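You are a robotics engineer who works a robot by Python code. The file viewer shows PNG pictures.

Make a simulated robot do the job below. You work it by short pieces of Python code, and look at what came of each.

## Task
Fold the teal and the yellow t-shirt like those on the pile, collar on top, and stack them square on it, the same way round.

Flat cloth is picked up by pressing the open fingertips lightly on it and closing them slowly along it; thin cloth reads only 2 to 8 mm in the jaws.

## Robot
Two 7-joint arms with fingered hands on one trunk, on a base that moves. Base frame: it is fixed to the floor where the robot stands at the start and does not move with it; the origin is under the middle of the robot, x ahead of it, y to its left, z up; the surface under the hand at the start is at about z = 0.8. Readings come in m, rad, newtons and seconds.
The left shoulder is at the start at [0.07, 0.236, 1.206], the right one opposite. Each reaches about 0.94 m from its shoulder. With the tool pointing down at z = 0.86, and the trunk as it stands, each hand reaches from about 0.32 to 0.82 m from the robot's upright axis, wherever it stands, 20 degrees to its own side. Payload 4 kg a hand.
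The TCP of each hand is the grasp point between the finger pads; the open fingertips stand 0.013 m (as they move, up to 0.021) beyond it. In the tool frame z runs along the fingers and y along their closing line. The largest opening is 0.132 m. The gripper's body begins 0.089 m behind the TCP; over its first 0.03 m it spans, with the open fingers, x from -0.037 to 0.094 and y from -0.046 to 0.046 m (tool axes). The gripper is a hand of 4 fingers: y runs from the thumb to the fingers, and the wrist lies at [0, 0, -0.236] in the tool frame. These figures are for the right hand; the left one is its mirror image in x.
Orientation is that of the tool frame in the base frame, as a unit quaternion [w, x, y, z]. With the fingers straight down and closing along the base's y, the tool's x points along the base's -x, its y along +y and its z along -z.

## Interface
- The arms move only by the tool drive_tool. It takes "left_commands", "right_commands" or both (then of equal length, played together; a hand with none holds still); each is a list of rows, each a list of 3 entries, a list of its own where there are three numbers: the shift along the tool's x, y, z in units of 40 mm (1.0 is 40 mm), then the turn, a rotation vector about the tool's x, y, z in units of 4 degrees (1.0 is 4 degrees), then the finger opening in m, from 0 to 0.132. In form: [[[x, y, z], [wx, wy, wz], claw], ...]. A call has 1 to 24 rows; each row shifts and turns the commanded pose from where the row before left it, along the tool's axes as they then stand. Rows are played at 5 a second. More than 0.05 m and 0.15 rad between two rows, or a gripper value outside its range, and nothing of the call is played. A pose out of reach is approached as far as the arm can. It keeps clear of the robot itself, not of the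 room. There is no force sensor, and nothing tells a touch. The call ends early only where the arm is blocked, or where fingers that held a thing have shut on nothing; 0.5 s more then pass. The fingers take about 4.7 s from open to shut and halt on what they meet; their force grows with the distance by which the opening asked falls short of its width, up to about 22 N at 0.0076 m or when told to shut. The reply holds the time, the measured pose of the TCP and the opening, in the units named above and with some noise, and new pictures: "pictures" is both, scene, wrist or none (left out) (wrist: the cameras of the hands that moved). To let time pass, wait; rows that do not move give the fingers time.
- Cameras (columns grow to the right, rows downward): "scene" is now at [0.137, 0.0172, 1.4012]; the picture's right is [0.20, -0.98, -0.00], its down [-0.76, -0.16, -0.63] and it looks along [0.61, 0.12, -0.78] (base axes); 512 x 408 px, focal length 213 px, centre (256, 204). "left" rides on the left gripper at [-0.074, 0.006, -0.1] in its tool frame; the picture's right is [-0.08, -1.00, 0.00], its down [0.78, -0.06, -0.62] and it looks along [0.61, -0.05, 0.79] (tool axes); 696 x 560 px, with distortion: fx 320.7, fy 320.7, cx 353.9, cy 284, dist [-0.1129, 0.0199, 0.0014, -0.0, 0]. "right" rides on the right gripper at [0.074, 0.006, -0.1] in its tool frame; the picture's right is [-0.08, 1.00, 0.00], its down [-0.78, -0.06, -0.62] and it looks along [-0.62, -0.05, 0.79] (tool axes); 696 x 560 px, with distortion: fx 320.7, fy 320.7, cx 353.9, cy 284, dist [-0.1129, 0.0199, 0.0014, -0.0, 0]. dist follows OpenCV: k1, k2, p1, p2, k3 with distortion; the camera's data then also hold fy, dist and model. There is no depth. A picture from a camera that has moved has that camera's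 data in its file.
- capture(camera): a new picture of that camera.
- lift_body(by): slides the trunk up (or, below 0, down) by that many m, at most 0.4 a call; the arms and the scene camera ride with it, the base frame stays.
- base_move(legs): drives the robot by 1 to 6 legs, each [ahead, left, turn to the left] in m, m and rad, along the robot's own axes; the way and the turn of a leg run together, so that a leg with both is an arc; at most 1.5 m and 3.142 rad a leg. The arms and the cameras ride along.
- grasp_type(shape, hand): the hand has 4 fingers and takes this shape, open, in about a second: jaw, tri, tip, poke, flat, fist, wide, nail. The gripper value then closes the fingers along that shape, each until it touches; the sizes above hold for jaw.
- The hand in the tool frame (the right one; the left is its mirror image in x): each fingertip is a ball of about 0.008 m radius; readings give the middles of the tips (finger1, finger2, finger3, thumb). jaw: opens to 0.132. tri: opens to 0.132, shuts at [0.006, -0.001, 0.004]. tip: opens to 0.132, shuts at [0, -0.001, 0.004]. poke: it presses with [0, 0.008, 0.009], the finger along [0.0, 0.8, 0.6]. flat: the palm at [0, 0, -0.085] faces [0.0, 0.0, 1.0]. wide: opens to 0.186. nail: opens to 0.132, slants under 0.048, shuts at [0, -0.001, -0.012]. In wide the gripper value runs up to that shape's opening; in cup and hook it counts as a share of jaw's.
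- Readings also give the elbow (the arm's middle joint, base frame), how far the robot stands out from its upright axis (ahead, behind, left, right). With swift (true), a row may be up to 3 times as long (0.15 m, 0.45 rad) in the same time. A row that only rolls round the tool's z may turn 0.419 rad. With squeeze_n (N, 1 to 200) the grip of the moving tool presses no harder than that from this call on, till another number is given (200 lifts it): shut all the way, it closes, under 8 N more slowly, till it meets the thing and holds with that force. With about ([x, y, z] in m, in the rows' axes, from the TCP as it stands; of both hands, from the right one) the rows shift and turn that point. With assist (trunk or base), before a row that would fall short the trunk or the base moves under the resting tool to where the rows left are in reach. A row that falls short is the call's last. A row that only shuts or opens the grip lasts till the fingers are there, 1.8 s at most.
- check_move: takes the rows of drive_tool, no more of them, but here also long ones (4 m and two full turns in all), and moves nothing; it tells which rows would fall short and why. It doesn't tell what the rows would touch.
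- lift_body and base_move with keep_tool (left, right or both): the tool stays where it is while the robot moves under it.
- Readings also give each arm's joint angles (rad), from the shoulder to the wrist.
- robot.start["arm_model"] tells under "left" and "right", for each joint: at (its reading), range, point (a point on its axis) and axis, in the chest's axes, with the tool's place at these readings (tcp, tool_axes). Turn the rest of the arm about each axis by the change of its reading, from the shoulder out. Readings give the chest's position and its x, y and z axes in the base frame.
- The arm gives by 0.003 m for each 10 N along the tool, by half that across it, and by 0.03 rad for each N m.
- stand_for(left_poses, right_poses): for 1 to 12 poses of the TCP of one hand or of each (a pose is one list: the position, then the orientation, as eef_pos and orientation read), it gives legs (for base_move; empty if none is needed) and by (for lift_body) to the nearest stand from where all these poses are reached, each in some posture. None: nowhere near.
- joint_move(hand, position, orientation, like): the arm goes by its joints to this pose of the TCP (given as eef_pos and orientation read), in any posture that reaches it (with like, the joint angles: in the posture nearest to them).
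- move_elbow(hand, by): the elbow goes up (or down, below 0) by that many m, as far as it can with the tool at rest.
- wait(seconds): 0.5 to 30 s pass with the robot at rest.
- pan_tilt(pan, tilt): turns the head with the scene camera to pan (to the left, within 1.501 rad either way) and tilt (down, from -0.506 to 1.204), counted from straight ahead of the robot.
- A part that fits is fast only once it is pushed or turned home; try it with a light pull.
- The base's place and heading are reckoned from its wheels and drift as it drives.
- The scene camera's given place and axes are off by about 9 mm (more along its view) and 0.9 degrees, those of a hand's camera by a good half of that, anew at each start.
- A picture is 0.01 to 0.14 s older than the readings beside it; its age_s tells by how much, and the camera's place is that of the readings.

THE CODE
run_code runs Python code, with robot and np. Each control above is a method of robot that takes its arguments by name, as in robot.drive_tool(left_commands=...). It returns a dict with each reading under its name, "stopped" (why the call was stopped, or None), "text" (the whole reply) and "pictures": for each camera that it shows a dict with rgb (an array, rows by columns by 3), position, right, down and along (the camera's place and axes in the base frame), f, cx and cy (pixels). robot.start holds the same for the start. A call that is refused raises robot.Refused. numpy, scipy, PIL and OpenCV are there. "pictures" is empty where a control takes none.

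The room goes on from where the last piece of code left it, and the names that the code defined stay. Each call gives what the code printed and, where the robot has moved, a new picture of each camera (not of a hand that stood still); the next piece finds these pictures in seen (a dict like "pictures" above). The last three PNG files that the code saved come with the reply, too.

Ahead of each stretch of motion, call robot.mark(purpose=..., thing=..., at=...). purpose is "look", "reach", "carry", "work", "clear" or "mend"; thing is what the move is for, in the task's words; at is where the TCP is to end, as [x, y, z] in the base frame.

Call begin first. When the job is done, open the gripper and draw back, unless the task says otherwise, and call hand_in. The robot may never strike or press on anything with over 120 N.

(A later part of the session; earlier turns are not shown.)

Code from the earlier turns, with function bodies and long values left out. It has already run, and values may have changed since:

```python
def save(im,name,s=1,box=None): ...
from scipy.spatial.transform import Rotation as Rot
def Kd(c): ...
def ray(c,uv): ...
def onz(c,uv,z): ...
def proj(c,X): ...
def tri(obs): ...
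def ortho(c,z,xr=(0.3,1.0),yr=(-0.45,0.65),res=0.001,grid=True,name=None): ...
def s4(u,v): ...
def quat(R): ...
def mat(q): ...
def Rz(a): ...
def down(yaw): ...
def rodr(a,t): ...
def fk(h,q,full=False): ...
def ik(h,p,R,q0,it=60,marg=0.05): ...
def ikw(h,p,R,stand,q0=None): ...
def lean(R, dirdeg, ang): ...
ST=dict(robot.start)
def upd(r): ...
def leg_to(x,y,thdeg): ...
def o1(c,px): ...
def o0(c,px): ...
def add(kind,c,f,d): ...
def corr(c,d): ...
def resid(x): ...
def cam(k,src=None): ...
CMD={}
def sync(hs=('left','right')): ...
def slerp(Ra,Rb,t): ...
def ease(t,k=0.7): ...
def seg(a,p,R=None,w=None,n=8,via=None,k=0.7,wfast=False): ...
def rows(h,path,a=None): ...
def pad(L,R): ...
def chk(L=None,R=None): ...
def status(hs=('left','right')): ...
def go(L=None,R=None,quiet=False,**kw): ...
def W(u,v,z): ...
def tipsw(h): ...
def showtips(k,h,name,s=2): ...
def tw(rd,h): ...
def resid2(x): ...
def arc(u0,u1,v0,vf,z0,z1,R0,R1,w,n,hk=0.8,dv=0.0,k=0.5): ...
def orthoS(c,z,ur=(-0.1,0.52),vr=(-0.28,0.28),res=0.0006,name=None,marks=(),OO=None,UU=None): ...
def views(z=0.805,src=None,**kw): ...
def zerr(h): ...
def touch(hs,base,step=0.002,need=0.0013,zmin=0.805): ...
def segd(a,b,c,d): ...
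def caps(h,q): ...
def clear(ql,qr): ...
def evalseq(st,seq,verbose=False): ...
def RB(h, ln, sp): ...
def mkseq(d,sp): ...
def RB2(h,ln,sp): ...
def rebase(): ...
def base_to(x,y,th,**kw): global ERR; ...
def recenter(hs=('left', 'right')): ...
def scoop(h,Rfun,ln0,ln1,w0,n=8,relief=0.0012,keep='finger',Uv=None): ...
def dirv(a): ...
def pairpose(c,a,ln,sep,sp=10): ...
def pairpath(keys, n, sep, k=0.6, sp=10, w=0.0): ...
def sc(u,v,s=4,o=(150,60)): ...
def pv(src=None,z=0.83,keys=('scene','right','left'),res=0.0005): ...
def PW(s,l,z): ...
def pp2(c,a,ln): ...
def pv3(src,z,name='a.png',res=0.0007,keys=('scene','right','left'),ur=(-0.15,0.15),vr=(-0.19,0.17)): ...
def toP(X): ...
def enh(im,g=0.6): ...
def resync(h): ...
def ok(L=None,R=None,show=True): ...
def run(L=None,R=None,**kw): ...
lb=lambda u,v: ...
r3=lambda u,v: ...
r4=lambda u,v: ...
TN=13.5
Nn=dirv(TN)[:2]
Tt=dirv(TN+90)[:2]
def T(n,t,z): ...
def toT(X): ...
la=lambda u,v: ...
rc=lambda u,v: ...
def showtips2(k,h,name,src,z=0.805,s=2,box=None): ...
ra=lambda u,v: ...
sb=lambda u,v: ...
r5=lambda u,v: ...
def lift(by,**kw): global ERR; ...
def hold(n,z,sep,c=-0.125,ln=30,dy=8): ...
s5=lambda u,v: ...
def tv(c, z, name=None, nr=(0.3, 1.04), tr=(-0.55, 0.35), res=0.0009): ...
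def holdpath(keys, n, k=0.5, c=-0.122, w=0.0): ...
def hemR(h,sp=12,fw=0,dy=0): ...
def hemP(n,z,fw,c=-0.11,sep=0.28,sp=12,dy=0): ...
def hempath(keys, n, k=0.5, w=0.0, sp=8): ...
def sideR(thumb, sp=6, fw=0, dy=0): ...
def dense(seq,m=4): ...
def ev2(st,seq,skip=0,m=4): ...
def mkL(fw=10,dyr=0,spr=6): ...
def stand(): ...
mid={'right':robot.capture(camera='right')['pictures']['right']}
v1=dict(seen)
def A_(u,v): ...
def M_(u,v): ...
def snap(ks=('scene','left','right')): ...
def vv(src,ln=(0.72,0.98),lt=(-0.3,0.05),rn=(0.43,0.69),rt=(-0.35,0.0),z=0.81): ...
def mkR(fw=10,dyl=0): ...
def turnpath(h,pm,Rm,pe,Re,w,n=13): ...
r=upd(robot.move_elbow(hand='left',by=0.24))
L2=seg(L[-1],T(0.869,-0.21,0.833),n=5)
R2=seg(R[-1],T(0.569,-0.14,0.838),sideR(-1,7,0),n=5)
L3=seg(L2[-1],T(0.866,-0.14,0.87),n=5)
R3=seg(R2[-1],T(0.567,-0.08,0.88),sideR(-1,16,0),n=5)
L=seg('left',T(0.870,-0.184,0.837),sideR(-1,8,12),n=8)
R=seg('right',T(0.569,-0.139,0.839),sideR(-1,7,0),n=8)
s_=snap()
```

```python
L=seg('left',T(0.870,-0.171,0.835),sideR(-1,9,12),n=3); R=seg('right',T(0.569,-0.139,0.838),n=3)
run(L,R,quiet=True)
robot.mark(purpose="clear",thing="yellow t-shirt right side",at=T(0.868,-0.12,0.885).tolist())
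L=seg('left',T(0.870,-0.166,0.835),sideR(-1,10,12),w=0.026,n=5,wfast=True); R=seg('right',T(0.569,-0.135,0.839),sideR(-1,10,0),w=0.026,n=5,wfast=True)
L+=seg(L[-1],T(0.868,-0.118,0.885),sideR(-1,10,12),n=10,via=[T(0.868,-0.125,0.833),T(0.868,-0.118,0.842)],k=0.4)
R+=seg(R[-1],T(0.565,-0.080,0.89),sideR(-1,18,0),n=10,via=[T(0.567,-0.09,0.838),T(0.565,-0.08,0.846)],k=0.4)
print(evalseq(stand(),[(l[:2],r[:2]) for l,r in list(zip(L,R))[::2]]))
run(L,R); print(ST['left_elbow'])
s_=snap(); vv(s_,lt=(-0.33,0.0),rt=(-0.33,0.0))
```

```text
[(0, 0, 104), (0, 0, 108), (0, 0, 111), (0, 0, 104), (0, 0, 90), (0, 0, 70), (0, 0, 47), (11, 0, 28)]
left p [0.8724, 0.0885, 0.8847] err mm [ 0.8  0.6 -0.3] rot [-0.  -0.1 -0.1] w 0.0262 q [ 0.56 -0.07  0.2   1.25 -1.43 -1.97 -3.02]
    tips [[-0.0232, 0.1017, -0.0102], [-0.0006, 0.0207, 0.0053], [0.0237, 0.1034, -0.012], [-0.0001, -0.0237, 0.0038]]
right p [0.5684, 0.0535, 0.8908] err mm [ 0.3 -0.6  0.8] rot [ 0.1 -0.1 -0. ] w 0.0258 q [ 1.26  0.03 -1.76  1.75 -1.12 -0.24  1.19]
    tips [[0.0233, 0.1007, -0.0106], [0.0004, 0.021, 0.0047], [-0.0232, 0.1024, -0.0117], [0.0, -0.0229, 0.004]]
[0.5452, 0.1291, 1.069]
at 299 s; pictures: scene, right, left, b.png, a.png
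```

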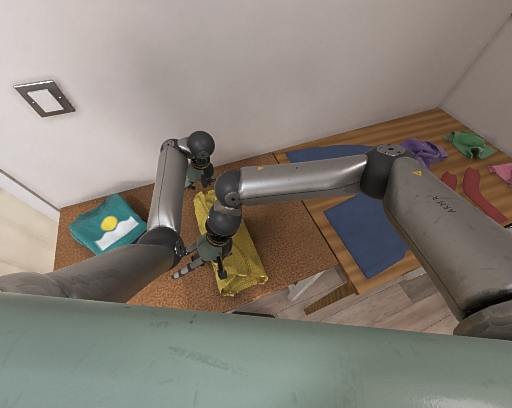

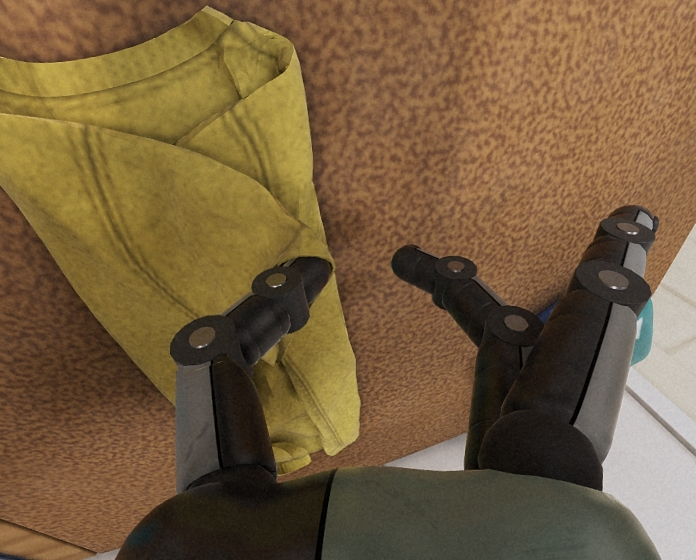

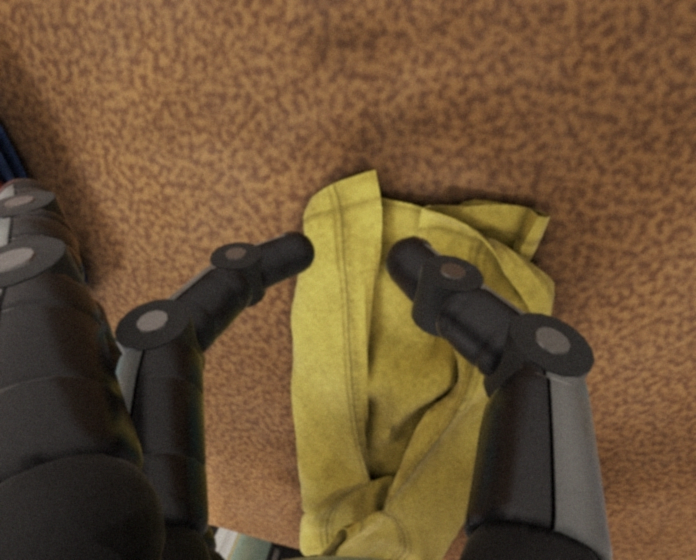

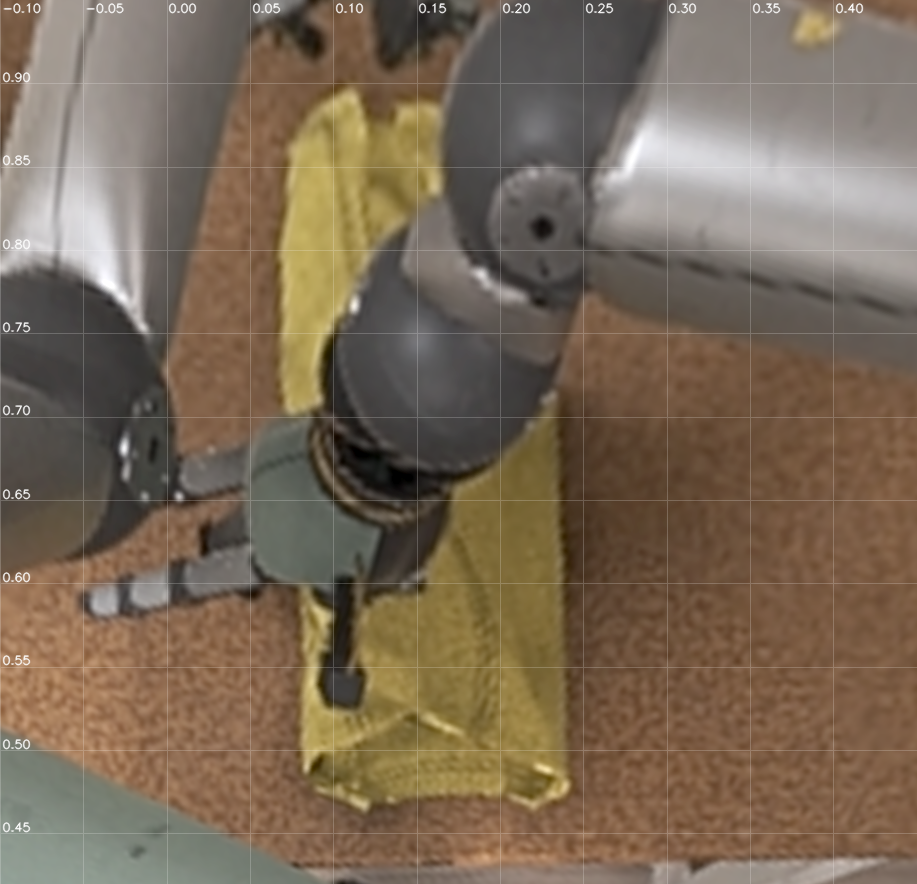

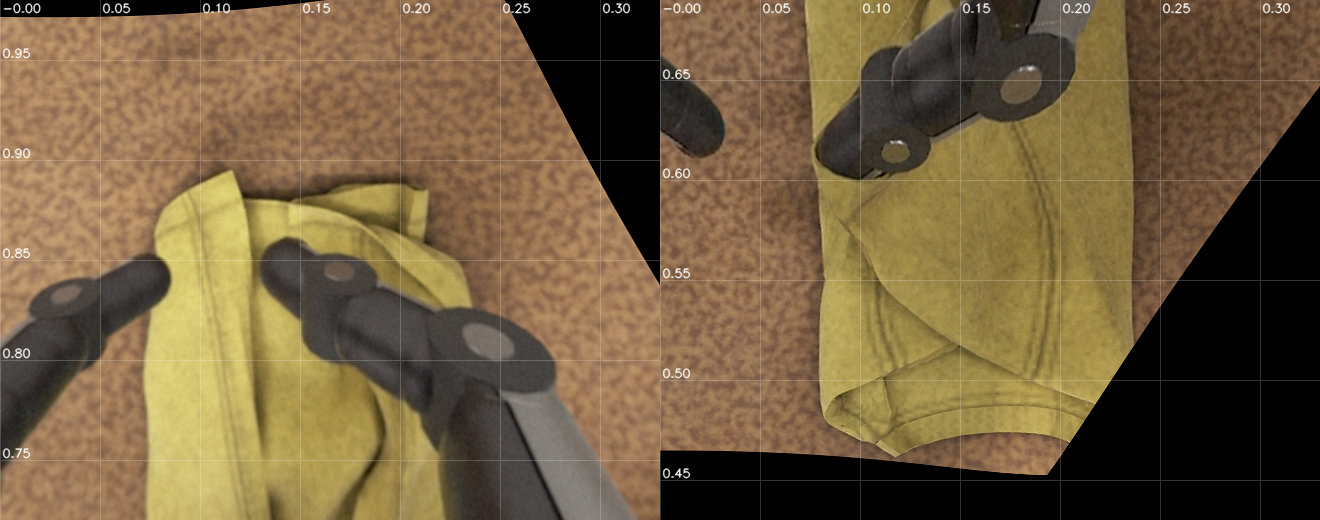

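```python
robot.mark(purpose="mend",thing="yellow t-shirt right sleeve",at=T(0.572,-0.205,0.925).tolist())
a=seg('right',T(0.565,-0.095,0.886),sideR(-1,16,0),w=0.0,n=6); a+=[a[-1]]*2
run(None,a)
b=seg('right',T(0.572,-0.208,0.924),sideR(-1,2,0),n=11,via=[T(0.568,-0.15,0.918)],k=0.6)
run(None,b); print(ST['left_elbow'])
s_=snap(); vv(s_,lt=(-0.33,0.0),rt=(-0.33,0.0))
```

```text
right p [0.5716, 0.039, 0.8862] err mm [ 0.  -0.5  0.2] rot [-0.1  0.3 -0.1] w 0.0023 q [ 1.27  0.04 -1.77  1.74 -1.14 -0.24  1.19]
    tips [[0.0233, 0.0888, -0.0023], [0.0001, 0.0061, 0.0038], [-0.0227, 0.0938, -0.0048], [0.0001, -0.0102, 0.0038]]
right p [0.6046, -0.0694, 0.9245] err mm [-0.2 -0.7  0.5] rot [-0.2  0.1  0.1] w 0.0023 q [ 1.55  0.09 -1.9   1.87 -1.23 -0.11  1.31]
    tips [[0.0225, 0.0775, 0.0034], [0.0001, 0.0061, 0.0038], [-0.023, 0.0765, 0.0032], [0.0001, -0.0102, 0.0038]]
[0.5452, 0.1291, 1.069]
at 304 s; pictures: scene, right, b.png, a.png
```

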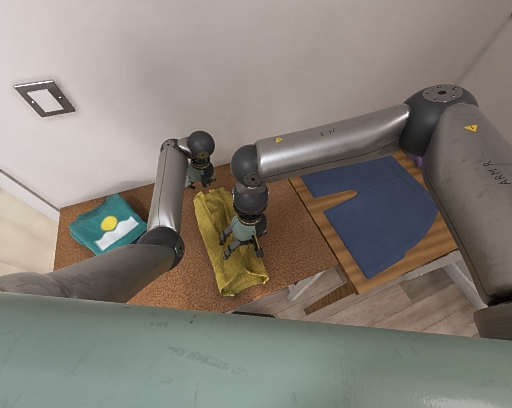

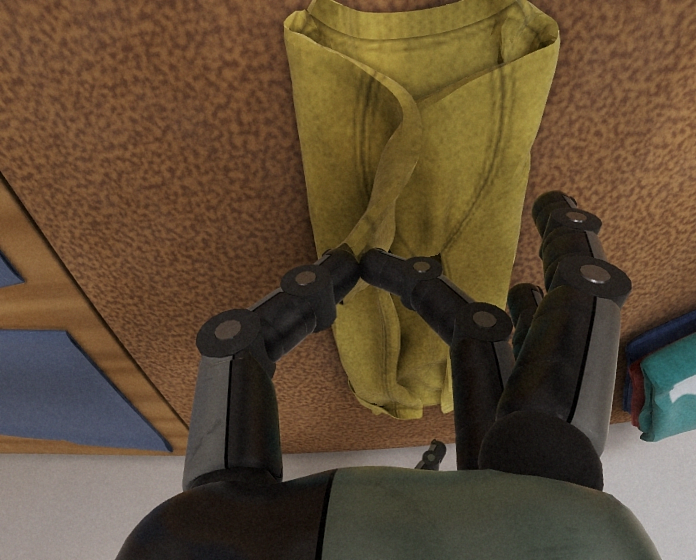

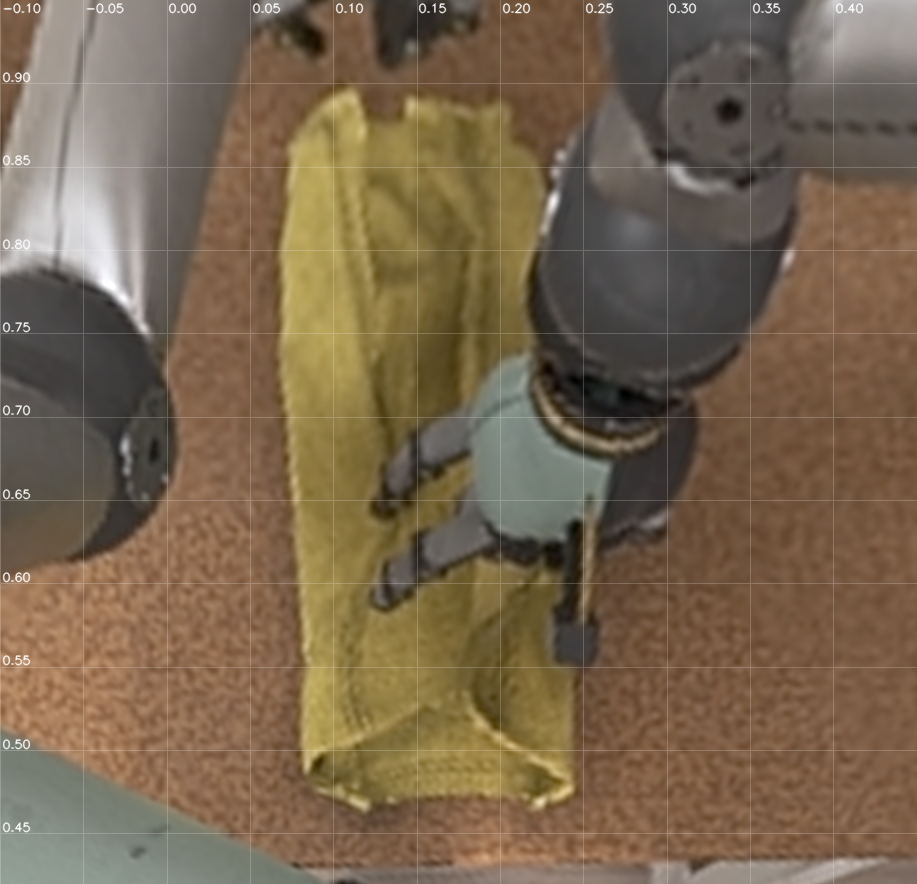

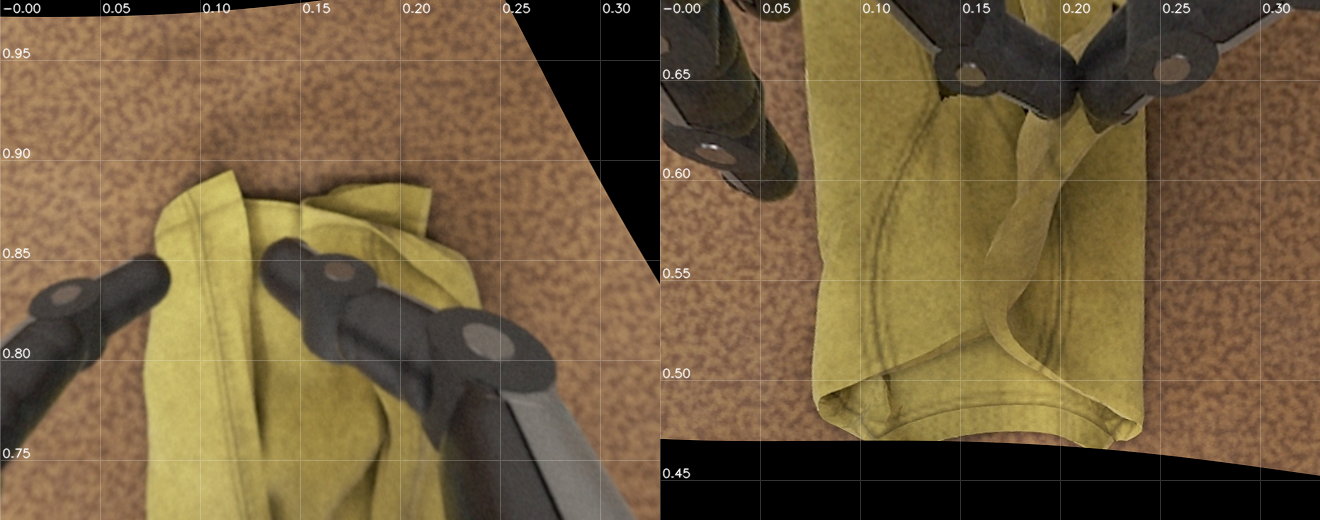

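```python
from scipy.optimize import least_squares
def swivel(h,p,R,st,q0,q3s):
    x,y,th,z=st; C=Rz(th); pc=C.T@(np.array(p)-[x,y,z]); Rc=C.T@R; q=np.array(q0,float); out=[]
    for q3 in q3s:
        def f(v):
            qq=np.r_[v[:2],q3,v[2:]]; pp,RR=fk(h,qq); return np.r_[pc-pp,0.3*Rot.from_matrix(Rc@RR.T).as_rotvec()]
        s=least_squares(f,np.r_[q[:2],q[3:]]); q=np.r_[s.x[:2],q3,s.x[2:]]
        el=C@fk(h,q,True)[2][3]+[x,y,z]
        out.append((np.round(q,2).tolist(),round(np.linalg.norm(s.fun)*1000),np.round(el,2).tolist()))
    return out
q0=np.array(ST['left_joint angles']); st=stand()
for p,Rm in [(T(0.87,-0.10,0.885),sideR(-1,0,12,90)),(T(0.885,-0.10,0.885),sideR(-1,0,28,90)),(T(0.885,-0.10,0.885),lean(sideR(-1,0,25,90),TN-90,12))]:
    print('--')
    q1=q0.copy(); q1[6]+=1.5
    for o in swivel('left',p,Rm,st,q1,[0.2,-0.2,-0.6,-1.0,-1.4,-1.8]): print(o)
```

```text
--
([0.39, -0.02, 0.2, 1.51, -0.89, -1.75, -2.02], 0, [0.5, 0.16, 1.04])
([0.34, 0.13, -0.2, 1.57, 0.44, -1.73, -2.96], 0, [0.49, 0.2, 1.03])
([0.56, 0.24, -0.6, 1.33, 1.56, -1.89, -3.77], 0, [0.56, 0.21, 1.07])
([0.75, 0.37, -1.0, 1.19, 1.92, -2.22, -3.88], 0, [0.6, 0.24, 1.11])
([0.93, 0.43, -1.4, 1.11, 2.1, -2.52, -3.81], 0, [0.63, 0.25, 1.16])
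([1.11, 0.43, -1.8, 1.04, 2.25, -2.81, -3.69], 0, [0.65, 0.25, 1.19])
--
([0.58, -0.02, 0.2, 1.2, -2.41, -1.94, -0.5], 0, [0.56, 0.15, 1.07])
([0.68, 0.09, -0.2, 1.06, -2.89, -1.84, 0.32], 0, [0.59, 0.16, 1.1])
([0.69, 0.16, -0.6, 1.09, -3.5, -1.84, 1.29], 0, [0.59, 0.18, 1.1])
([0.71, 0.32, -1.0, 1.21, -3.91, -1.98, 2.05], 0, [0.59, 0.22, 1.1])
([0.87, 0.42, -1.4, 1.23, -3.95, -2.2, 2.39], 0, [0.62, 0.25, 1.14])
([1.05, 0.44, -1.8, 1.2, -3.88, -2.43, 2.63], 0, [0.64, 0.25, 1.18])
--
([0.2, 0.03, 0.2, 1.7, -0.66, -1.41, -2.19], 8, [0.45, 0.19, 1.01])
([0.35, 0.44, -0.2, 1.62, -1.17, -1.14, -1.24], 0, [0.51, 0.3, 1.06])
([0.54, 0.68, -0.6, 1.63, -1.13, -0.92, -0.93], 0, [0.55, 0.36, 1.12])
([0.78, 0.82, -1.0, 1.65, -1.03, -0.76, -0.73], 0, [0.58, 0.38, 1.18])
([1.05, 0.87, -1.4, 1.66, -0.92, -0.64, -0.57], 0, [0.61, 0.39, 1.23])
([1.32, 0.85, -1.8, 1.68, -0.8, -0.54, -0.41], 0, [0.63, 0.38, 1.28])
at 304 s; pictures: none, as the robot has not moved
```

```python
robot.mark(purpose="reach",thing="yellow t-shirt hem",at=T(0.868,-0.092,0.888).tolist())
RL=lean(sideR(-1,0,10,90),TN-90,12)
L=seg('left',T(0.868,-0.092,0.890),RL,w=0.034,n=16,k=0.3)
run(L,None); print(ST['left_elbow'])
```

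```text
left p [0.8654, 0.1139, 0.8899] err mm [-0.1  0.7 -0.1] rot [ 0.1  0.2 -0.2] w 0.0331 q [ 0.39 -0.18  0.5   1.6  -0.83 -1.74 -2.33]
    tips [[-0.0232, 0.1017, -0.0102], [-0.0003, 0.0247, 0.0054], [0.0237, 0.1034, -0.012], [-0.0002, -0.0263, 0.0041]]
[0.4839, 0.112, 1.0381]
at 308 s; pictures: scene, left
```

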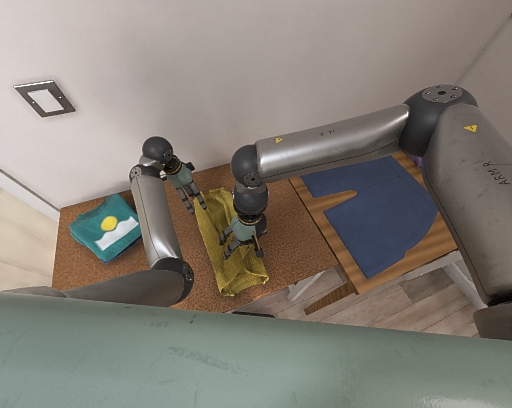

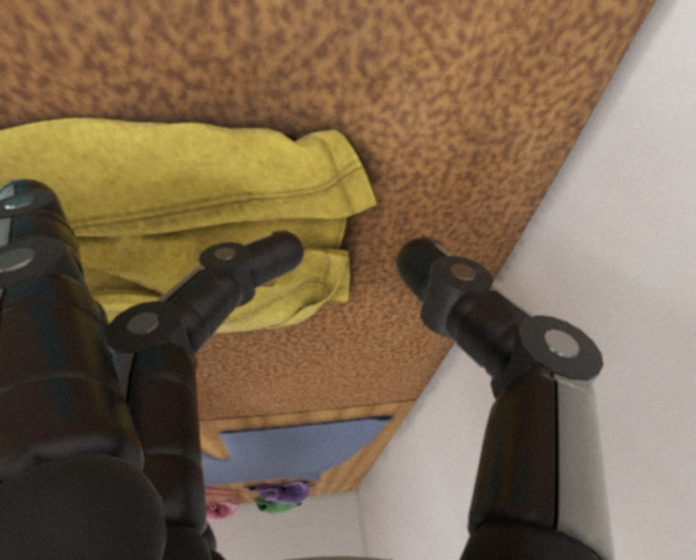

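```python
q0=np.array(ST['left_joint angles']); st=stand()
for o in swivel('left',CMD['left'][0],CMD['left'][1],st,q0,[0.5,0.3,0.1,-0.1,-0.3,-0.6,-1.0,-1.4,-1.8]): print(o)
print(r['text'])
```

```text
([0.39, -0.17, 0.5, 1.58, -0.83, -1.73, -2.31], 0, [0.49, 0.11, 1.04])
([0.31, -0.12, 0.3, 1.64, -0.19, -1.7, -2.77], 0, [0.47, 0.13, 1.03])
([0.31, -0.04, 0.1, 1.63, 0.47, -1.71, -3.23], 0, [0.47, 0.15, 1.03])
([0.39, 0.05, -0.1, 1.52, 1.16, -1.77, -3.72], 0, [0.5, 0.17, 1.04])
([0.49, 0.17, -0.3, 1.39, 1.63, -1.91, -4.04], 0, [0.54, 0.2, 1.06])
([0.59, 0.33, -0.6, 1.29, 1.91, -2.16, -4.1], 0, [0.57, 0.24, 1.08])
([0.74, 0.47, -1.0, 1.21, 2.12, -2.47, -4.02], 0, [0.6, 0.27, 1.12])
([0.93, 0.54, -1.4, 1.15, 2.27, -2.73, -3.9], 0, [0.62, 0.29, 1.16])
([1.11, 0.54, -1.8, 1.08, 2.44, -2.98, -3.74], 0, [0.65, 0.28, 1.2])
time: 265.5
left_eef_pos: [0.8908, 0.034, 0.8742]
left_orientation: [-0.016, 0.985, 0.122, 0.121]
left_grip_width: 0.0266
left_shape: tip
left_fingertips: [[-0.0238, 0.1033, -0.0119], [-0.0006, 0.0206, 0.005], [0.0236, 0.1012, -0.0118], [0.0006, -0.023, 0.0033]]
left_joint angles: [0.632, 0.084, -0.105, 1.164, -1.48, -1.56, 0.414]
left_elbow: [0.5721, 0.1679, 1.0851]
left hand out of reach, approached as far as the arm can: row 1
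right_eef_pos: [0.619, -0.1273, 0.8809]
right_orientation: [0.07, 0.99, 0.123, 0.008]
right_grip_width: 0.0247
right_shape: tip
right_fingertips: [[0.0229, 0.1026, -0.0122], [0.0002, 0.0207, 0.0048], [-0.0227, 0.1024, -0.0122], [0.0008, -0.0227, 0.0047]]
right_joint angles: [1.532, 0.059, -2.035, 1.792, -1.258, -0.182, -1.862]
right_elbow: [0.586, -0.3349, 1.3189]
trunk travel left (down, up): [-0.825, 0.115]
robot x, y, heading: [0.2223, -0.0271, -0.208]
stands out: [0.71, 0.29, 0.32, 0.31]
chest position: [0.2299, -0.0265, 1.3457]
chest axes: [[0.9787, -0.2051, -0.0039], [0.2051, 0.9787, -0.0006], [0.0039, -0.0002, 1.0]]
head pan, tilt: [0.098, 0.998]
at 308 s; pictures: none, as the robot has not moved
```

```python
st=stand(); x,y,th,z=st; C=Rz(th)
def world(h,q):
    p,Rm,pts,axs=fk(h,q,True); return C@p+[x,y,z],C@Rm,pts@C.T+[x,y,z]
qr=np.array(ST['right_joint angles'])
for tgt,Rt in [(T(0.868,-0.092,0.89),RL),(T(0.86,-0.092,0.90),lean(sideR(-1,0,0,90),TN-90,10))]:
    qn,e=ikw('left',tgt,Rt,st,np.array([1.3,0.7,-1.8,1.4,-0.9,-0.4,-0.4])); print(np.round(qn,2),e)
    for t in np.linspace(0,1,9):
        q=q0*(1-t)+qn*t; p,Rm,pts=world('left',q)
        tips=p+np.array(ST['left_fingertips'])@Rm.T
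        print(round(t,2),toT(p).round(3),'tip z',tips[:,2].min().round(3),'max n',max(toT(v)[0] for v in list(tips)+[pts[5]]).round(3),'elbow',toT(pts[3]).round(2),'clear',round(clear(q,qr),3))
```

```text
[ 1.36  0.84 -1.75  1.56 -0.97 -0.21 -0.44] 0.00015945679825200094
0.0 [ 0.867 -0.092  0.894] tip z 0.882 max n 0.894 elbow [ 0.5  -0.    1.04] clear 0.114
0.12 [ 0.939 -0.173  1.002] tip z 0.958 max n 0.964 elbow [0.55 0.01 1.06] clear 0.119
0.25 [ 0.958 -0.254  1.087] tip z 1.023 max n 0.981 elbow [0.6  0.03 1.09] clear 0.13
0.38 [ 0.942 -0.32   1.13 ] tip z 1.055 max n 0.963 elbow [0.63 0.05 1.12] clear 0.125
0.5 [ 0.914 -0.357  1.123] tip z 1.047 max n 0.934 elbow [0.67 0.07 1.15] clear 0.107
0.62 [ 0.892 -0.354  1.078] tip z 1.008 max n 0.913 elbow [0.69 0.1  1.19] clear 0.102
0.75 [ 0.882 -0.305  1.011] tip z 0.955 max n 0.905 elbow [0.7  0.14 1.22] clear 0.122
0.88 [ 0.878 -0.214  0.944] tip z 0.908 max n 0.904 elbow [0.71 0.17 1.26] clear 0.163
1.0 [ 0.868 -0.092  0.89 ] tip z 0.878 max n 0.895 elbow [0.7  0.21 1.29] clear 0.218
[ 1.39  0.77 -1.72  1.41 -1.12  0.   -0.49] 1.0051290395560403e-05
0.0 [ 0.867 -0.092  0.894] tip z 0.882 max n 0.894 elbow [ 0.5  -0.    1.04] clear 0.114
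0.12 [ 0.937 -0.184  0.999] tip z 0.954 max n 0.963 elbow [0.55 0.01 1.06] clear 0.116
0.25 [ 0.952 -0.274  1.08 ] tip z 1.016 max n 0.974 elbow [0.6  0.02 1.09] clear 0.125
0.38 [ 0.93  -0.344  1.118] tip z 1.045 max n 0.951 elbow [0.63 0.04 1.12] clear 0.126
0.5 [ 0.898 -0.379  1.107] tip z 1.035 max n 0.918 elbow [0.67 0.06 1.15] clear 0.115
0.62 [ 0.874 -0.37   1.059] tip z 0.997 max n 0.895 elbow [0.69 0.09 1.19] clear 0.116
0.75 [ 0.865 -0.314  0.996] tip z 0.952 max n 0.888 elbow [0.71 0.12 1.23] clear 0.139
0.88 [ 0.865 -0.216  0.939] tip z 0.918 max n 0.89 elbow [0.71 0.15 1.26] clear 0.184
1.0 [ 0.86  -0.092  0.9  ] tip z 0.895 max n 0.886 elbow [0.71 0.19 1.29] clear 0.231
at 308 s; pictures: none, as the robot has not moved
```

```python
def leans(Rm):
    z=Rm[:,2]; return round(np.degrees(np.arctan2(z[:2]@Nn,-z[2])),1),round(np.degrees(np.arctan2(-z[:2]@Tt,-z[2])),1)
p0_,R0_,pts=world('left',q0); print('now fw,splay',leans(R0_),'pole',leans(np.c_[np.zeros((3,2)),-(C@fk('left',q0,True)[3][4])*np.sign((C@fk('left',q0,True)[3][4])[2])]))
def RL_(fw,sp): return lean(sideR(-1,0,fw,90),TN-90,sp)
for fw,sp in [(10,12),(15,15),(20,18),(25,20),(30,20),(30,28),(20,28)]:
    best=[]
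    for q3 in (0.5,0.2,-0.2,-0.8,-1.5):
        q1=np.array([0.5,0,q3,1.5,0,-1.2,-1.5]); o=swivel('left',T(0.868,-0.092,0.885),RL_(fw,sp),st,q1,[q3])[0]
        best.append((o[0][4],o[0][5],o[0][6],o[1]))
    print(fw,sp,best)
```

```text
now fw,splay (np.float64(10.4), np.float64(12.0)) pole (np.float64(17.7), np.float64(19.5))
10 12 [(-2.31, -1.67, -0.82, 8), (-1.91, -1.35, -1.0, 0), (-1.64, -0.99, -0.93, 0), (-1.36, -0.59, -0.74, 0), (-1.07, -0.29, -0.53, 0)]
15 15 [(-0.91, -1.61, -2.24, 0), (-1.67, -1.29, -1.19, 0), (-4.32, -1.83, 1.85, 0), (-1.21, -0.61, -0.76, 0), (-0.95, -0.38, -0.53, 0)]
20 18 [(-1.04, -1.48, -2.09, 3), (-1.4, -1.23, -1.4, 0), (-1.29, -0.94, -1.09, 0), (-1.05, -0.65, -0.79, 0), (-0.81, -0.47, -0.55, 0)]
25 20 [(-0.68, -1.4, -2.47, 11), (-1.09, -1.2, -1.66, 0), (-1.08, -0.95, -1.2, 0), (-0.89, -0.71, -0.84, 0), (-0.69, -0.56, -0.59, 0)]
30 20 [(0.63, -1.22, -3.85, 0), (-0.63, -1.22, -2.13, 0), (-0.85, -1.0, -1.37, 0), (-0.74, -0.8, -0.92, 0), (-0.59, -0.68, -0.63, 0)]
30 28 [(-0.74, -1.19, -2.35, 0), (-0.87, -1.01, -1.78, 0), (-0.76, -0.81, -1.33, 0), (-0.56, -0.65, -0.96, 0), (-0.38, -0.58, -0.71, 0)]
20 28 [(-1.39, -1.21, -1.67, 0), (-1.3, -0.97, -1.41, 0), (-1.1, -0.7, -1.14, 0), (-0.82, -0.47, -0.86, 0), (-0.58, -0.35, -0.64, 0)]
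at 308 s; pictures: none, as the robot has not moved
```

```python
robot.mark(purpose="mend",thing="left arm posture for the yellow t-shirt hem",at=T(0.875,-0.092,0.90).tolist())
L=seg('left',T(0.885,-0.10,0.90),RL_(28,28),n=7,k=0.4)
run(L,None); print(ST['left_elbow'])
```

```text
left p [0.8844, 0.1106, 0.8999] err mm [ 0.5  1.2 -0.1] rot [ 0.1  0.1 -0.1] w 0.0331 q [ 0.2  -0.13  0.5   1.75 -0.94 -1.24 -2.12]
    tips [[-0.0232, 0.1017, -0.0102], [-0.0003, 0.0247, 0.0054], [0.0237, 0.1034, -0.012], [-0.0002, -0.0263, 0.0041]]
[0.4281, 0.1422, 1.0108]
at 311 s; pictures: scene, left
```

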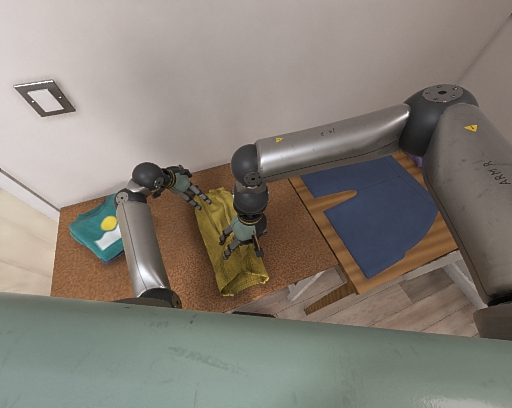

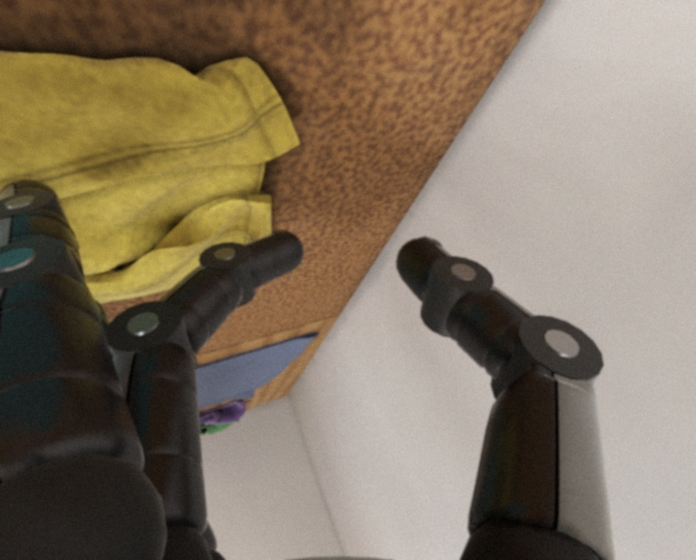

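```python
q0=np.array(ST['left_joint angles'])
for fw,sp in [(28,28),(15,28),(5,26)]:
    print(fw,sp)
    for q3 in [0.7,0.5,0.3,0.1,-0.1,-0.4,-0.8,-1.3,-1.8]:
        q1=np.array([0.4,0.2,q3,1.6,-1.1,-1.0,-1.5]); o=swivel('left',T(0.875,-0.095,0.90),RL_(fw,sp),st,q1,[q3])[0]
        print('  ',o[0],o[1],o[2],round(world('left',np.array(o[0]))[2][3][2],4))
```

```text
28 28
   [0.38, -0.56, 0.7, 1.82, 0.5, -1.34, -3.82] 0 [0.44, -0.0, 1.07] 1.0725
   [0.17, -0.13, 0.5, 1.77, -0.97, -1.23, -2.09] 0 [0.42, 0.14, 1.01] 1.0101
   [0.13, 0.11, 0.3, 1.76, -1.05, -1.09, -1.74] 0 [0.43, 0.22, 1.01] 1.0094
   [0.12, 0.33, 0.1, 1.77, -1.02, -0.96, -1.5] 0 [0.44, 0.29, 1.03] 1.0254
   [0.15, 0.53, -0.1, 1.78, -0.94, -0.85, -1.31] 0 [0.45, 0.35, 1.05] 1.0537
   [0.25, 0.77, -0.4, 1.79, -0.82, -0.72, -1.09] 0 [0.48, 0.4, 1.11] 1.1043
   [0.49, 0.96, -0.8, 1.81, -0.67, -0.62, -0.89] 0 [0.52, 0.43, 1.17] 1.1653
   [0.85, 1.06, -1.3, 1.82, -0.52, -0.54, -0.72] 0 [0.55, 0.44, 1.22] 1.224
   [1.23, 1.06, -1.8, 1.83, -0.39, -0.5, -0.57] 0 [0.58, 0.43, 1.27] 1.2748
15 28
   [0.49, -0.05, 0.7, 1.43, -1.81, -1.39, -1.46] 0 [0.52, 0.15, 1.05] 1.0515
   [0.41, 0.07, 0.5, 1.47, -1.69, -1.22, -1.4] 0 [0.51, 0.2, 1.04] 1.0413
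   [0.36, 0.22, 0.3, 1.51, -1.57, -1.04, -1.31] 0 [0.5, 0.24, 1.04] 1.0423
   [0.34, 0.38, 0.1, 1.54, -1.45, -0.87, -1.22] 0 [0.5, 0.29, 1.06] 1.0545
   [0.35, 0.54, -0.1, 1.57, -1.33, -0.72, -1.12] 0 [0.51, 0.34, 1.08] 1.0764
   [0.44, 0.75, -0.4, 1.6, -1.16, -0.53, -0.98] 0 [0.52, 0.38, 1.12] 1.122
   [0.63, 0.93, -0.8, 1.64, -0.96, -0.37, -0.82] 0 [0.55, 0.42, 1.18] 1.1777
   [0.96, 1.03, -1.3, 1.67, -0.77, -0.25, -0.67] 0 [0.57, 0.43, 1.24] 1.2367
   [1.31, 1.03, -1.8, 1.69, -0.58, -0.17, -0.52] 0 [0.59, 0.42, 1.29] 1.2875
5 26
   [0.88, 0.07, 0.7, 0.71, -2.96, -1.7, -0.26] 0 [0.63, 0.18, 1.15] 1.1461
   [0.61, 0.13, 0.5, 1.16, -1.98, -1.27, -1.17] 0 [0.57, 0.2, 1.08] 1.0824
   [0.55, 0.24, 0.3, 1.23, -1.82, -1.07, -1.18] 0 [0.56, 0.24, 1.08] 1.0772
   [0.53, 0.37, 0.1, 1.29, -1.69, -0.88, -1.14] 0 [0.55, 0.28, 1.08] 1.0846
   [0.53, 0.5, -0.1, 1.33, -1.57, -0.7, -1.09] 0 [0.56, 0.31, 1.1] 1.0987
   [0.59, 0.67, -0.4, 1.38, -1.4, -0.47, -0.99] 0 [0.56, 0.35, 1.13] 1.1308
   [0.76, 0.84, -0.8, 1.44, -1.2, -0.25, -0.86] 0 [0.58, 0.39, 1.18] 1.1822
   [1.05, 0.94, -1.3, 1.49, -0.97, -0.06, -0.7] 0 [0.6, 0.41, 1.24] 1.2405
   [1.36, 0.95, -1.8, 1.53, -0.74, 0.06, -0.54] 0 [0.61, 0.4, 1.29] 1.2929
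at 311 s; pictures: none, as the robot has not moved
```

```python
L=seg('left',T(0.872,-0.094,0.895),RL_(7,28),n=7,k=0.4)
run(L,None); print(ST['left_elbow'])
if ST['left_joint angles'][2]<0.25 and ST['left_joint angles'][5]>-1.3:
    r=upd(robot.move_elbow(hand='left',by=0.19)); print(ST['left_elbow'],np.round(ST['left_joint angles'],2))
```

```text
left p [0.8699, 0.1132, 0.8954] err mm [0.  1.  0.4] rot [-0.2  0.1 -0.3] w 0.0331 q [ 0.65  0.84 -0.67  1.5  -1.18 -0.3  -0.89]
    tips [[-0.0232, 0.1017, -0.0102], [-0.0003, 0.0247, 0.0054], [0.0237, 0.1034, -0.012], [-0.0002, -0.0263, 0.0041]]
[0.5561, 0.396, 1.163]
[0.6301, 0.3848, 1.359] [ 1.72  0.86 -2.42  1.62 -0.33  0.12 -0.31]
at 320 s; pictures: scene, left
```

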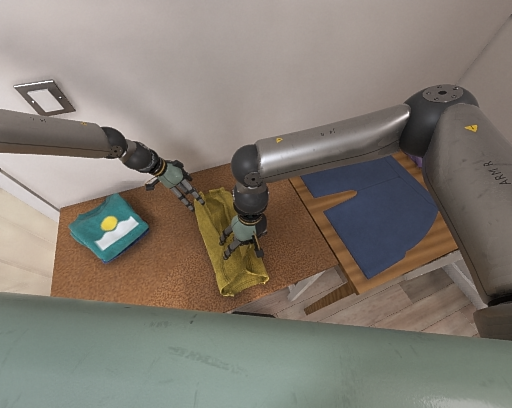

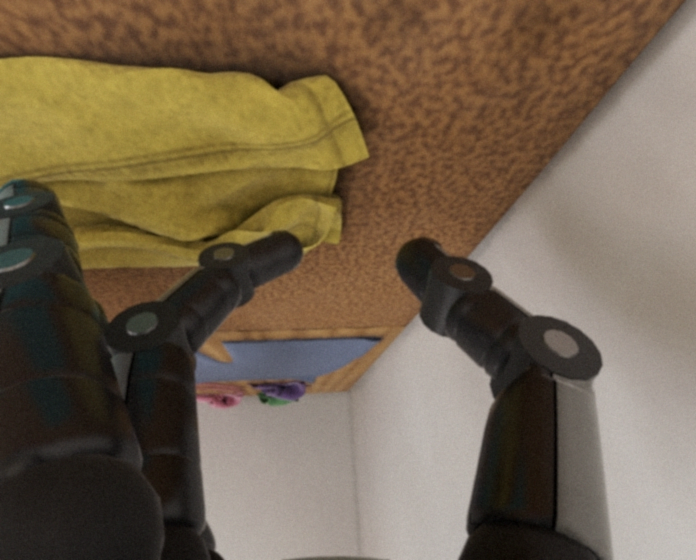

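```python
robot.mark(purpose="work",thing="yellow t-shirt right sleeve",at=T(0.568,-0.112,0.842).tolist())
R=seg('right',T(0.568,-0.112,0.843),sideR(-1,-6,0),n=11,via=[T(0.57,-0.135,0.895)],k=0.6)
run(None,R)
s_=snap(); vv(s_,lt=(-0.33,0.0),rt=(-0.33,0.0))
```

```text
right p [0.5778, 0.0231, 0.843] err mm [-0.7 -0.6  0. ] rot [-0.2  0.1  0.1] w 0.0023 q [ 1.37 -0.32 -2.02  1.49 -1.28 -0.18  1.4 ]
    tips [[0.0225, 0.0775, 0.0034], [0.0001, 0.0061, 0.0038], [-0.023, 0.0765, 0.0032], [0.0001, -0.0102, 0.0038]]
at 323 s; pictures: scene, right, b.png, a.png
```

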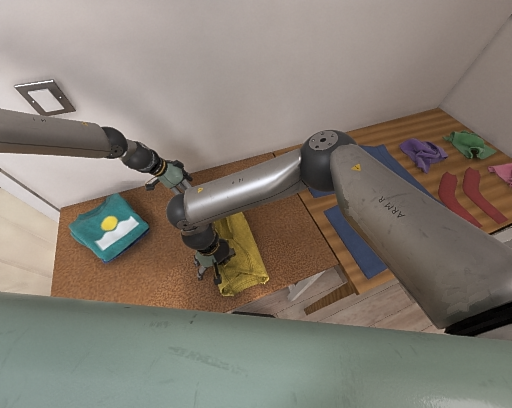

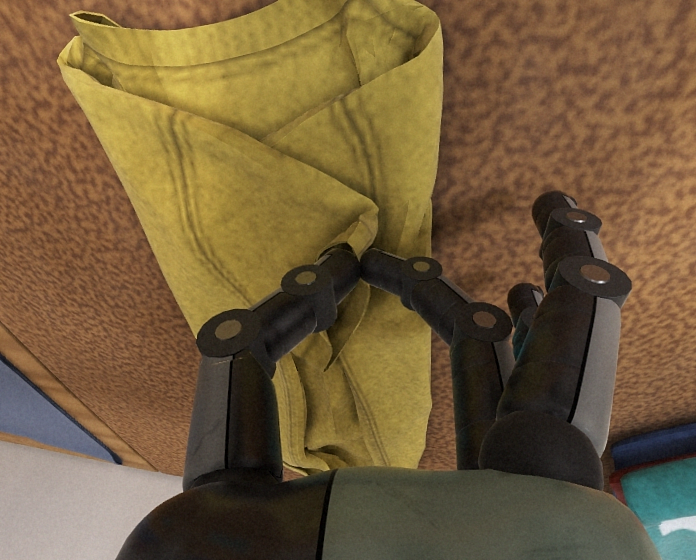

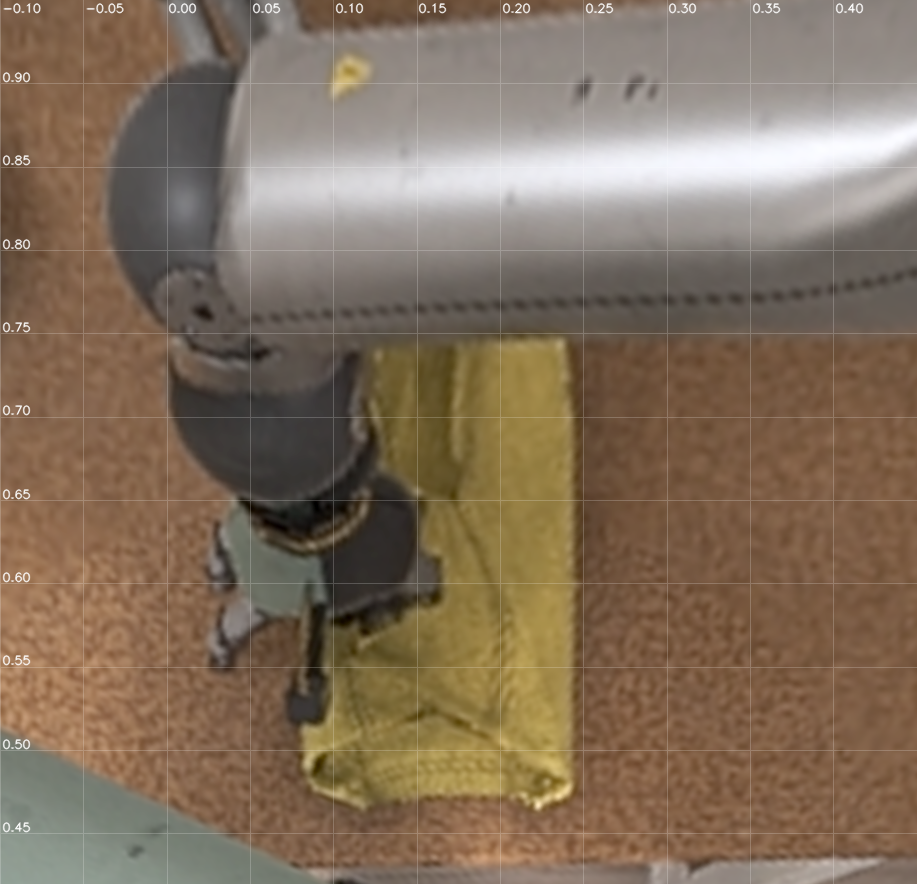

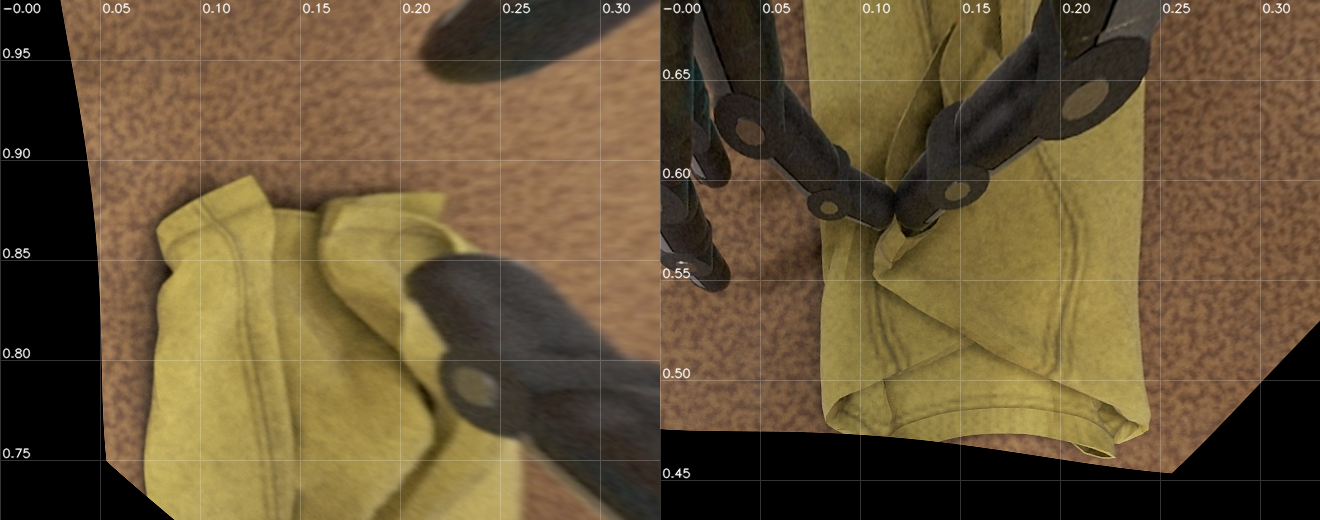

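```python
robot.mark(purpose="clear",thing="yellow t-shirt right sleeve",at=T(0.575,-0.125,0.895).tolist())
R=seg('right',T(0.568,-0.112,0.847),w=0.04,n=6,wfast=True)
R+=seg(R[-1],T(0.580,-0.125,0.895),sideR(-1,-3,0,10),n=6,k=0.4)
run(None,R)
```

```text
right p [0.5931, 0.0135, 0.8952] err mm [-0.1 -0.4  0.2] rot [-0.2  0.  -0.1] w 0.0407 q [ 1.5  -0.23 -1.95  1.62 -1.27 -0.1   1.24]
    tips [[0.0229, 0.1033, -0.0118], [-0.0005, 0.0285, 0.0053], [-0.023, 0.1023, -0.0105], [0.0, -0.0307, 0.0026]]
at 327 s; pictures: scene, right
```

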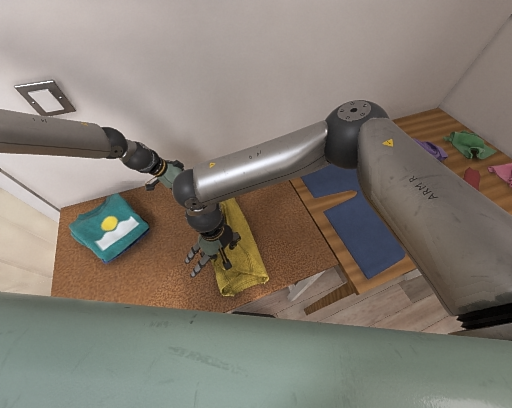

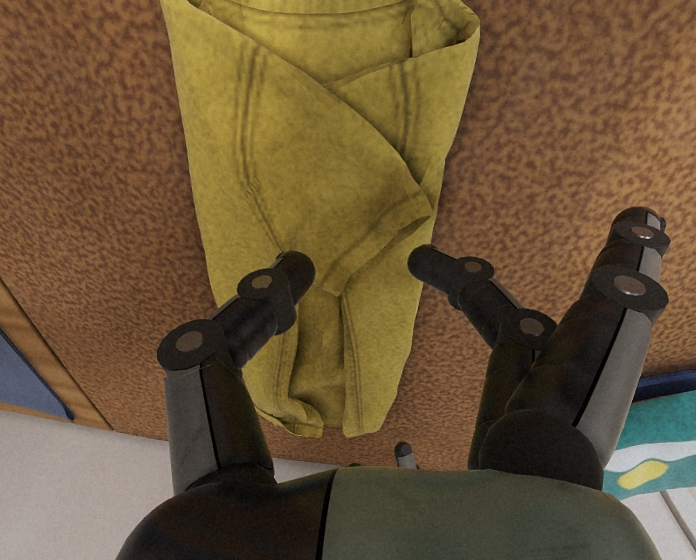

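```python
def pp(n,t,z,ln,a=TN,sep=0.115,sp=10):
    d=pairpose(T(n,t,z),a,ln,sep,sp); return (d['left'][:2],d['right'][:2])
seqH=[pp(0.80,-0.155,0.89,5),pp(0.868,-0.153,0.825,14),pp(0.80,-0.155,0.93,10),pp(0.66,-0.158,0.99,0),pp(0.50,-0.162,0.85,-5),pp(0.44,-0.162,0.86,0)]
for nb in (0.15,0.18,0.21):
  for tb,hd in ((-0.08,-8),(-0.155,0)):
    o=[]
    for cz in (1.3457,1.28,1.21):
        p=T(nb,tb,0); st_=(p[0],p[1],TN+hd,cz)
        o.append([tuple(x) for x in np.array(evalseq(st_,dense(seqH,3)))[[3,9,12,15]].tolist()])
    print(nb,tb,hd); [print('   ',x) for x in o]
```

```text
0.15 -0.08 -8
    [(96, 153, 1), (0, 0, 60), (0, 0, 60), (0, 0, 60)]
    [(80, 132, 9), (0, 0, 60), (0, 0, 60), (0, 0, 60)]
    [(73, 103, 14), (0, 0, 60), (0, 0, 60), (0, 0, 60)]
0.15 -0.155 0
    [(122, 121, -8), (133, 0, 51), (209, 0, 87), (233, 0, 95)]
    [(102, 105, -1), (0, 0, 60), (0, 0, 60), (0, 0, 60)]
    [(93, 95, -10), (0, 0, 60), (0, 0, 60), (0, 2, 59)]
0.18 -0.08 -8
    [(69, 122, 15), (160, 144, -88), (221, 224, -96), (241, 248, -92)]
    [(48, 103, 19), (0, 0, 60), (0, 0, 60), (0, 0, 60)]
    [(34, 89, 28), (0, 0, 60), (0, 0, 60), (0, 19, 57)]
0.18 -0.155 0
    [(77, 88, 16), (0, 0, 60), (0, 0, 60), (0, 0, 60)]
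    [(73, 74, 18), (179, 179, -88), (253, 259, -81), (278, 288, -69)]
    [(54, 58, 34), (0, 0, 60), (0, 0, 60), (16, 21, 41)]
0.21 -0.08 -8
    [(34, 82, 34), (0, 0, 60), (0, 0, 60), (0, 0, 60)]
    [(7, 70, 41), (0, 193, 51), (0, 270, 51), (0, 299, 59)]
    [(0, 49, 46), (0, 0, 60), (0, 8, 58), (13, 40, 43)]
0.21 -0.155 0
    [(57, 59, 40), (0, 0, 60), (0, 0, 60), (0, 0, 60)]
    [(38, 39, 45), (0, 0, 60), (0, 0, 60), (1, 4, 57)]
    [(14, 17, 33), (0, 0, 60), (7, 11, 51), (34, 39, 19)]
at 327 s; pictures: none, as the robot has not moved
```

```python
save(enh(mid['right']['rgb'],0.6),'m.png',4,box=(500,240,696,500))
save(enh(v1['right']['rgb'],0.6),'a.png',4,box=(240,320,420,480))
print(robot.start['text'][-900:])
```

```text
idth: 0.1319
left_shape: jaw
left_fingertips: [[-0.0237, 0.0733, 0.0048], [0.0004, 0.074, 0.0041], [0.0224, 0.0735, 0.0055], [0.0004, -0.0756, 0.0044]]
left_joint angles: [2.559, 0.654, -2.208, 2.124, -1.218, 0.642, -1.81]
left_elbow: [0.2459, 0.4269, 1.439]
right_eef_pos: [0.5376, -0.1565, 1.1171]
right_orientation: [-0.001, -0.001, 1.0, 0.0]
right_grip_width: 0.1319
right_shape: jaw
right_fingertips: [[0.0238, 0.0734, 0.0051], [-0.0001, 0.0741, 0.0053], [-0.023, 0.0736, 0.0053], [-0.0007, -0.0739, 0.0046]]
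right_joint angles: [2.459, 0.375, -2.227, 1.662, -1.246, 0.78, 1.138]
right_elbow: [0.2948, -0.3401, 1.452]
trunk travel left (down, up): [-0.686, 0.254]
robot x, y, heading: [-0.0023, 0.004, 0.007]
stands out: [0.59, 0.29, 0.51, 0.42]
chest position: [0.0039, 0.0005, 1.2061]
chest axes: [[1.0, 0.0, -0.0033], [0.0, 1.0, -0.0004], [0.0033, 0.0004, 1.0]]
head pan, tilt: [0.201, 0.892]
at 327 s; pictures: m.png, a.png
```

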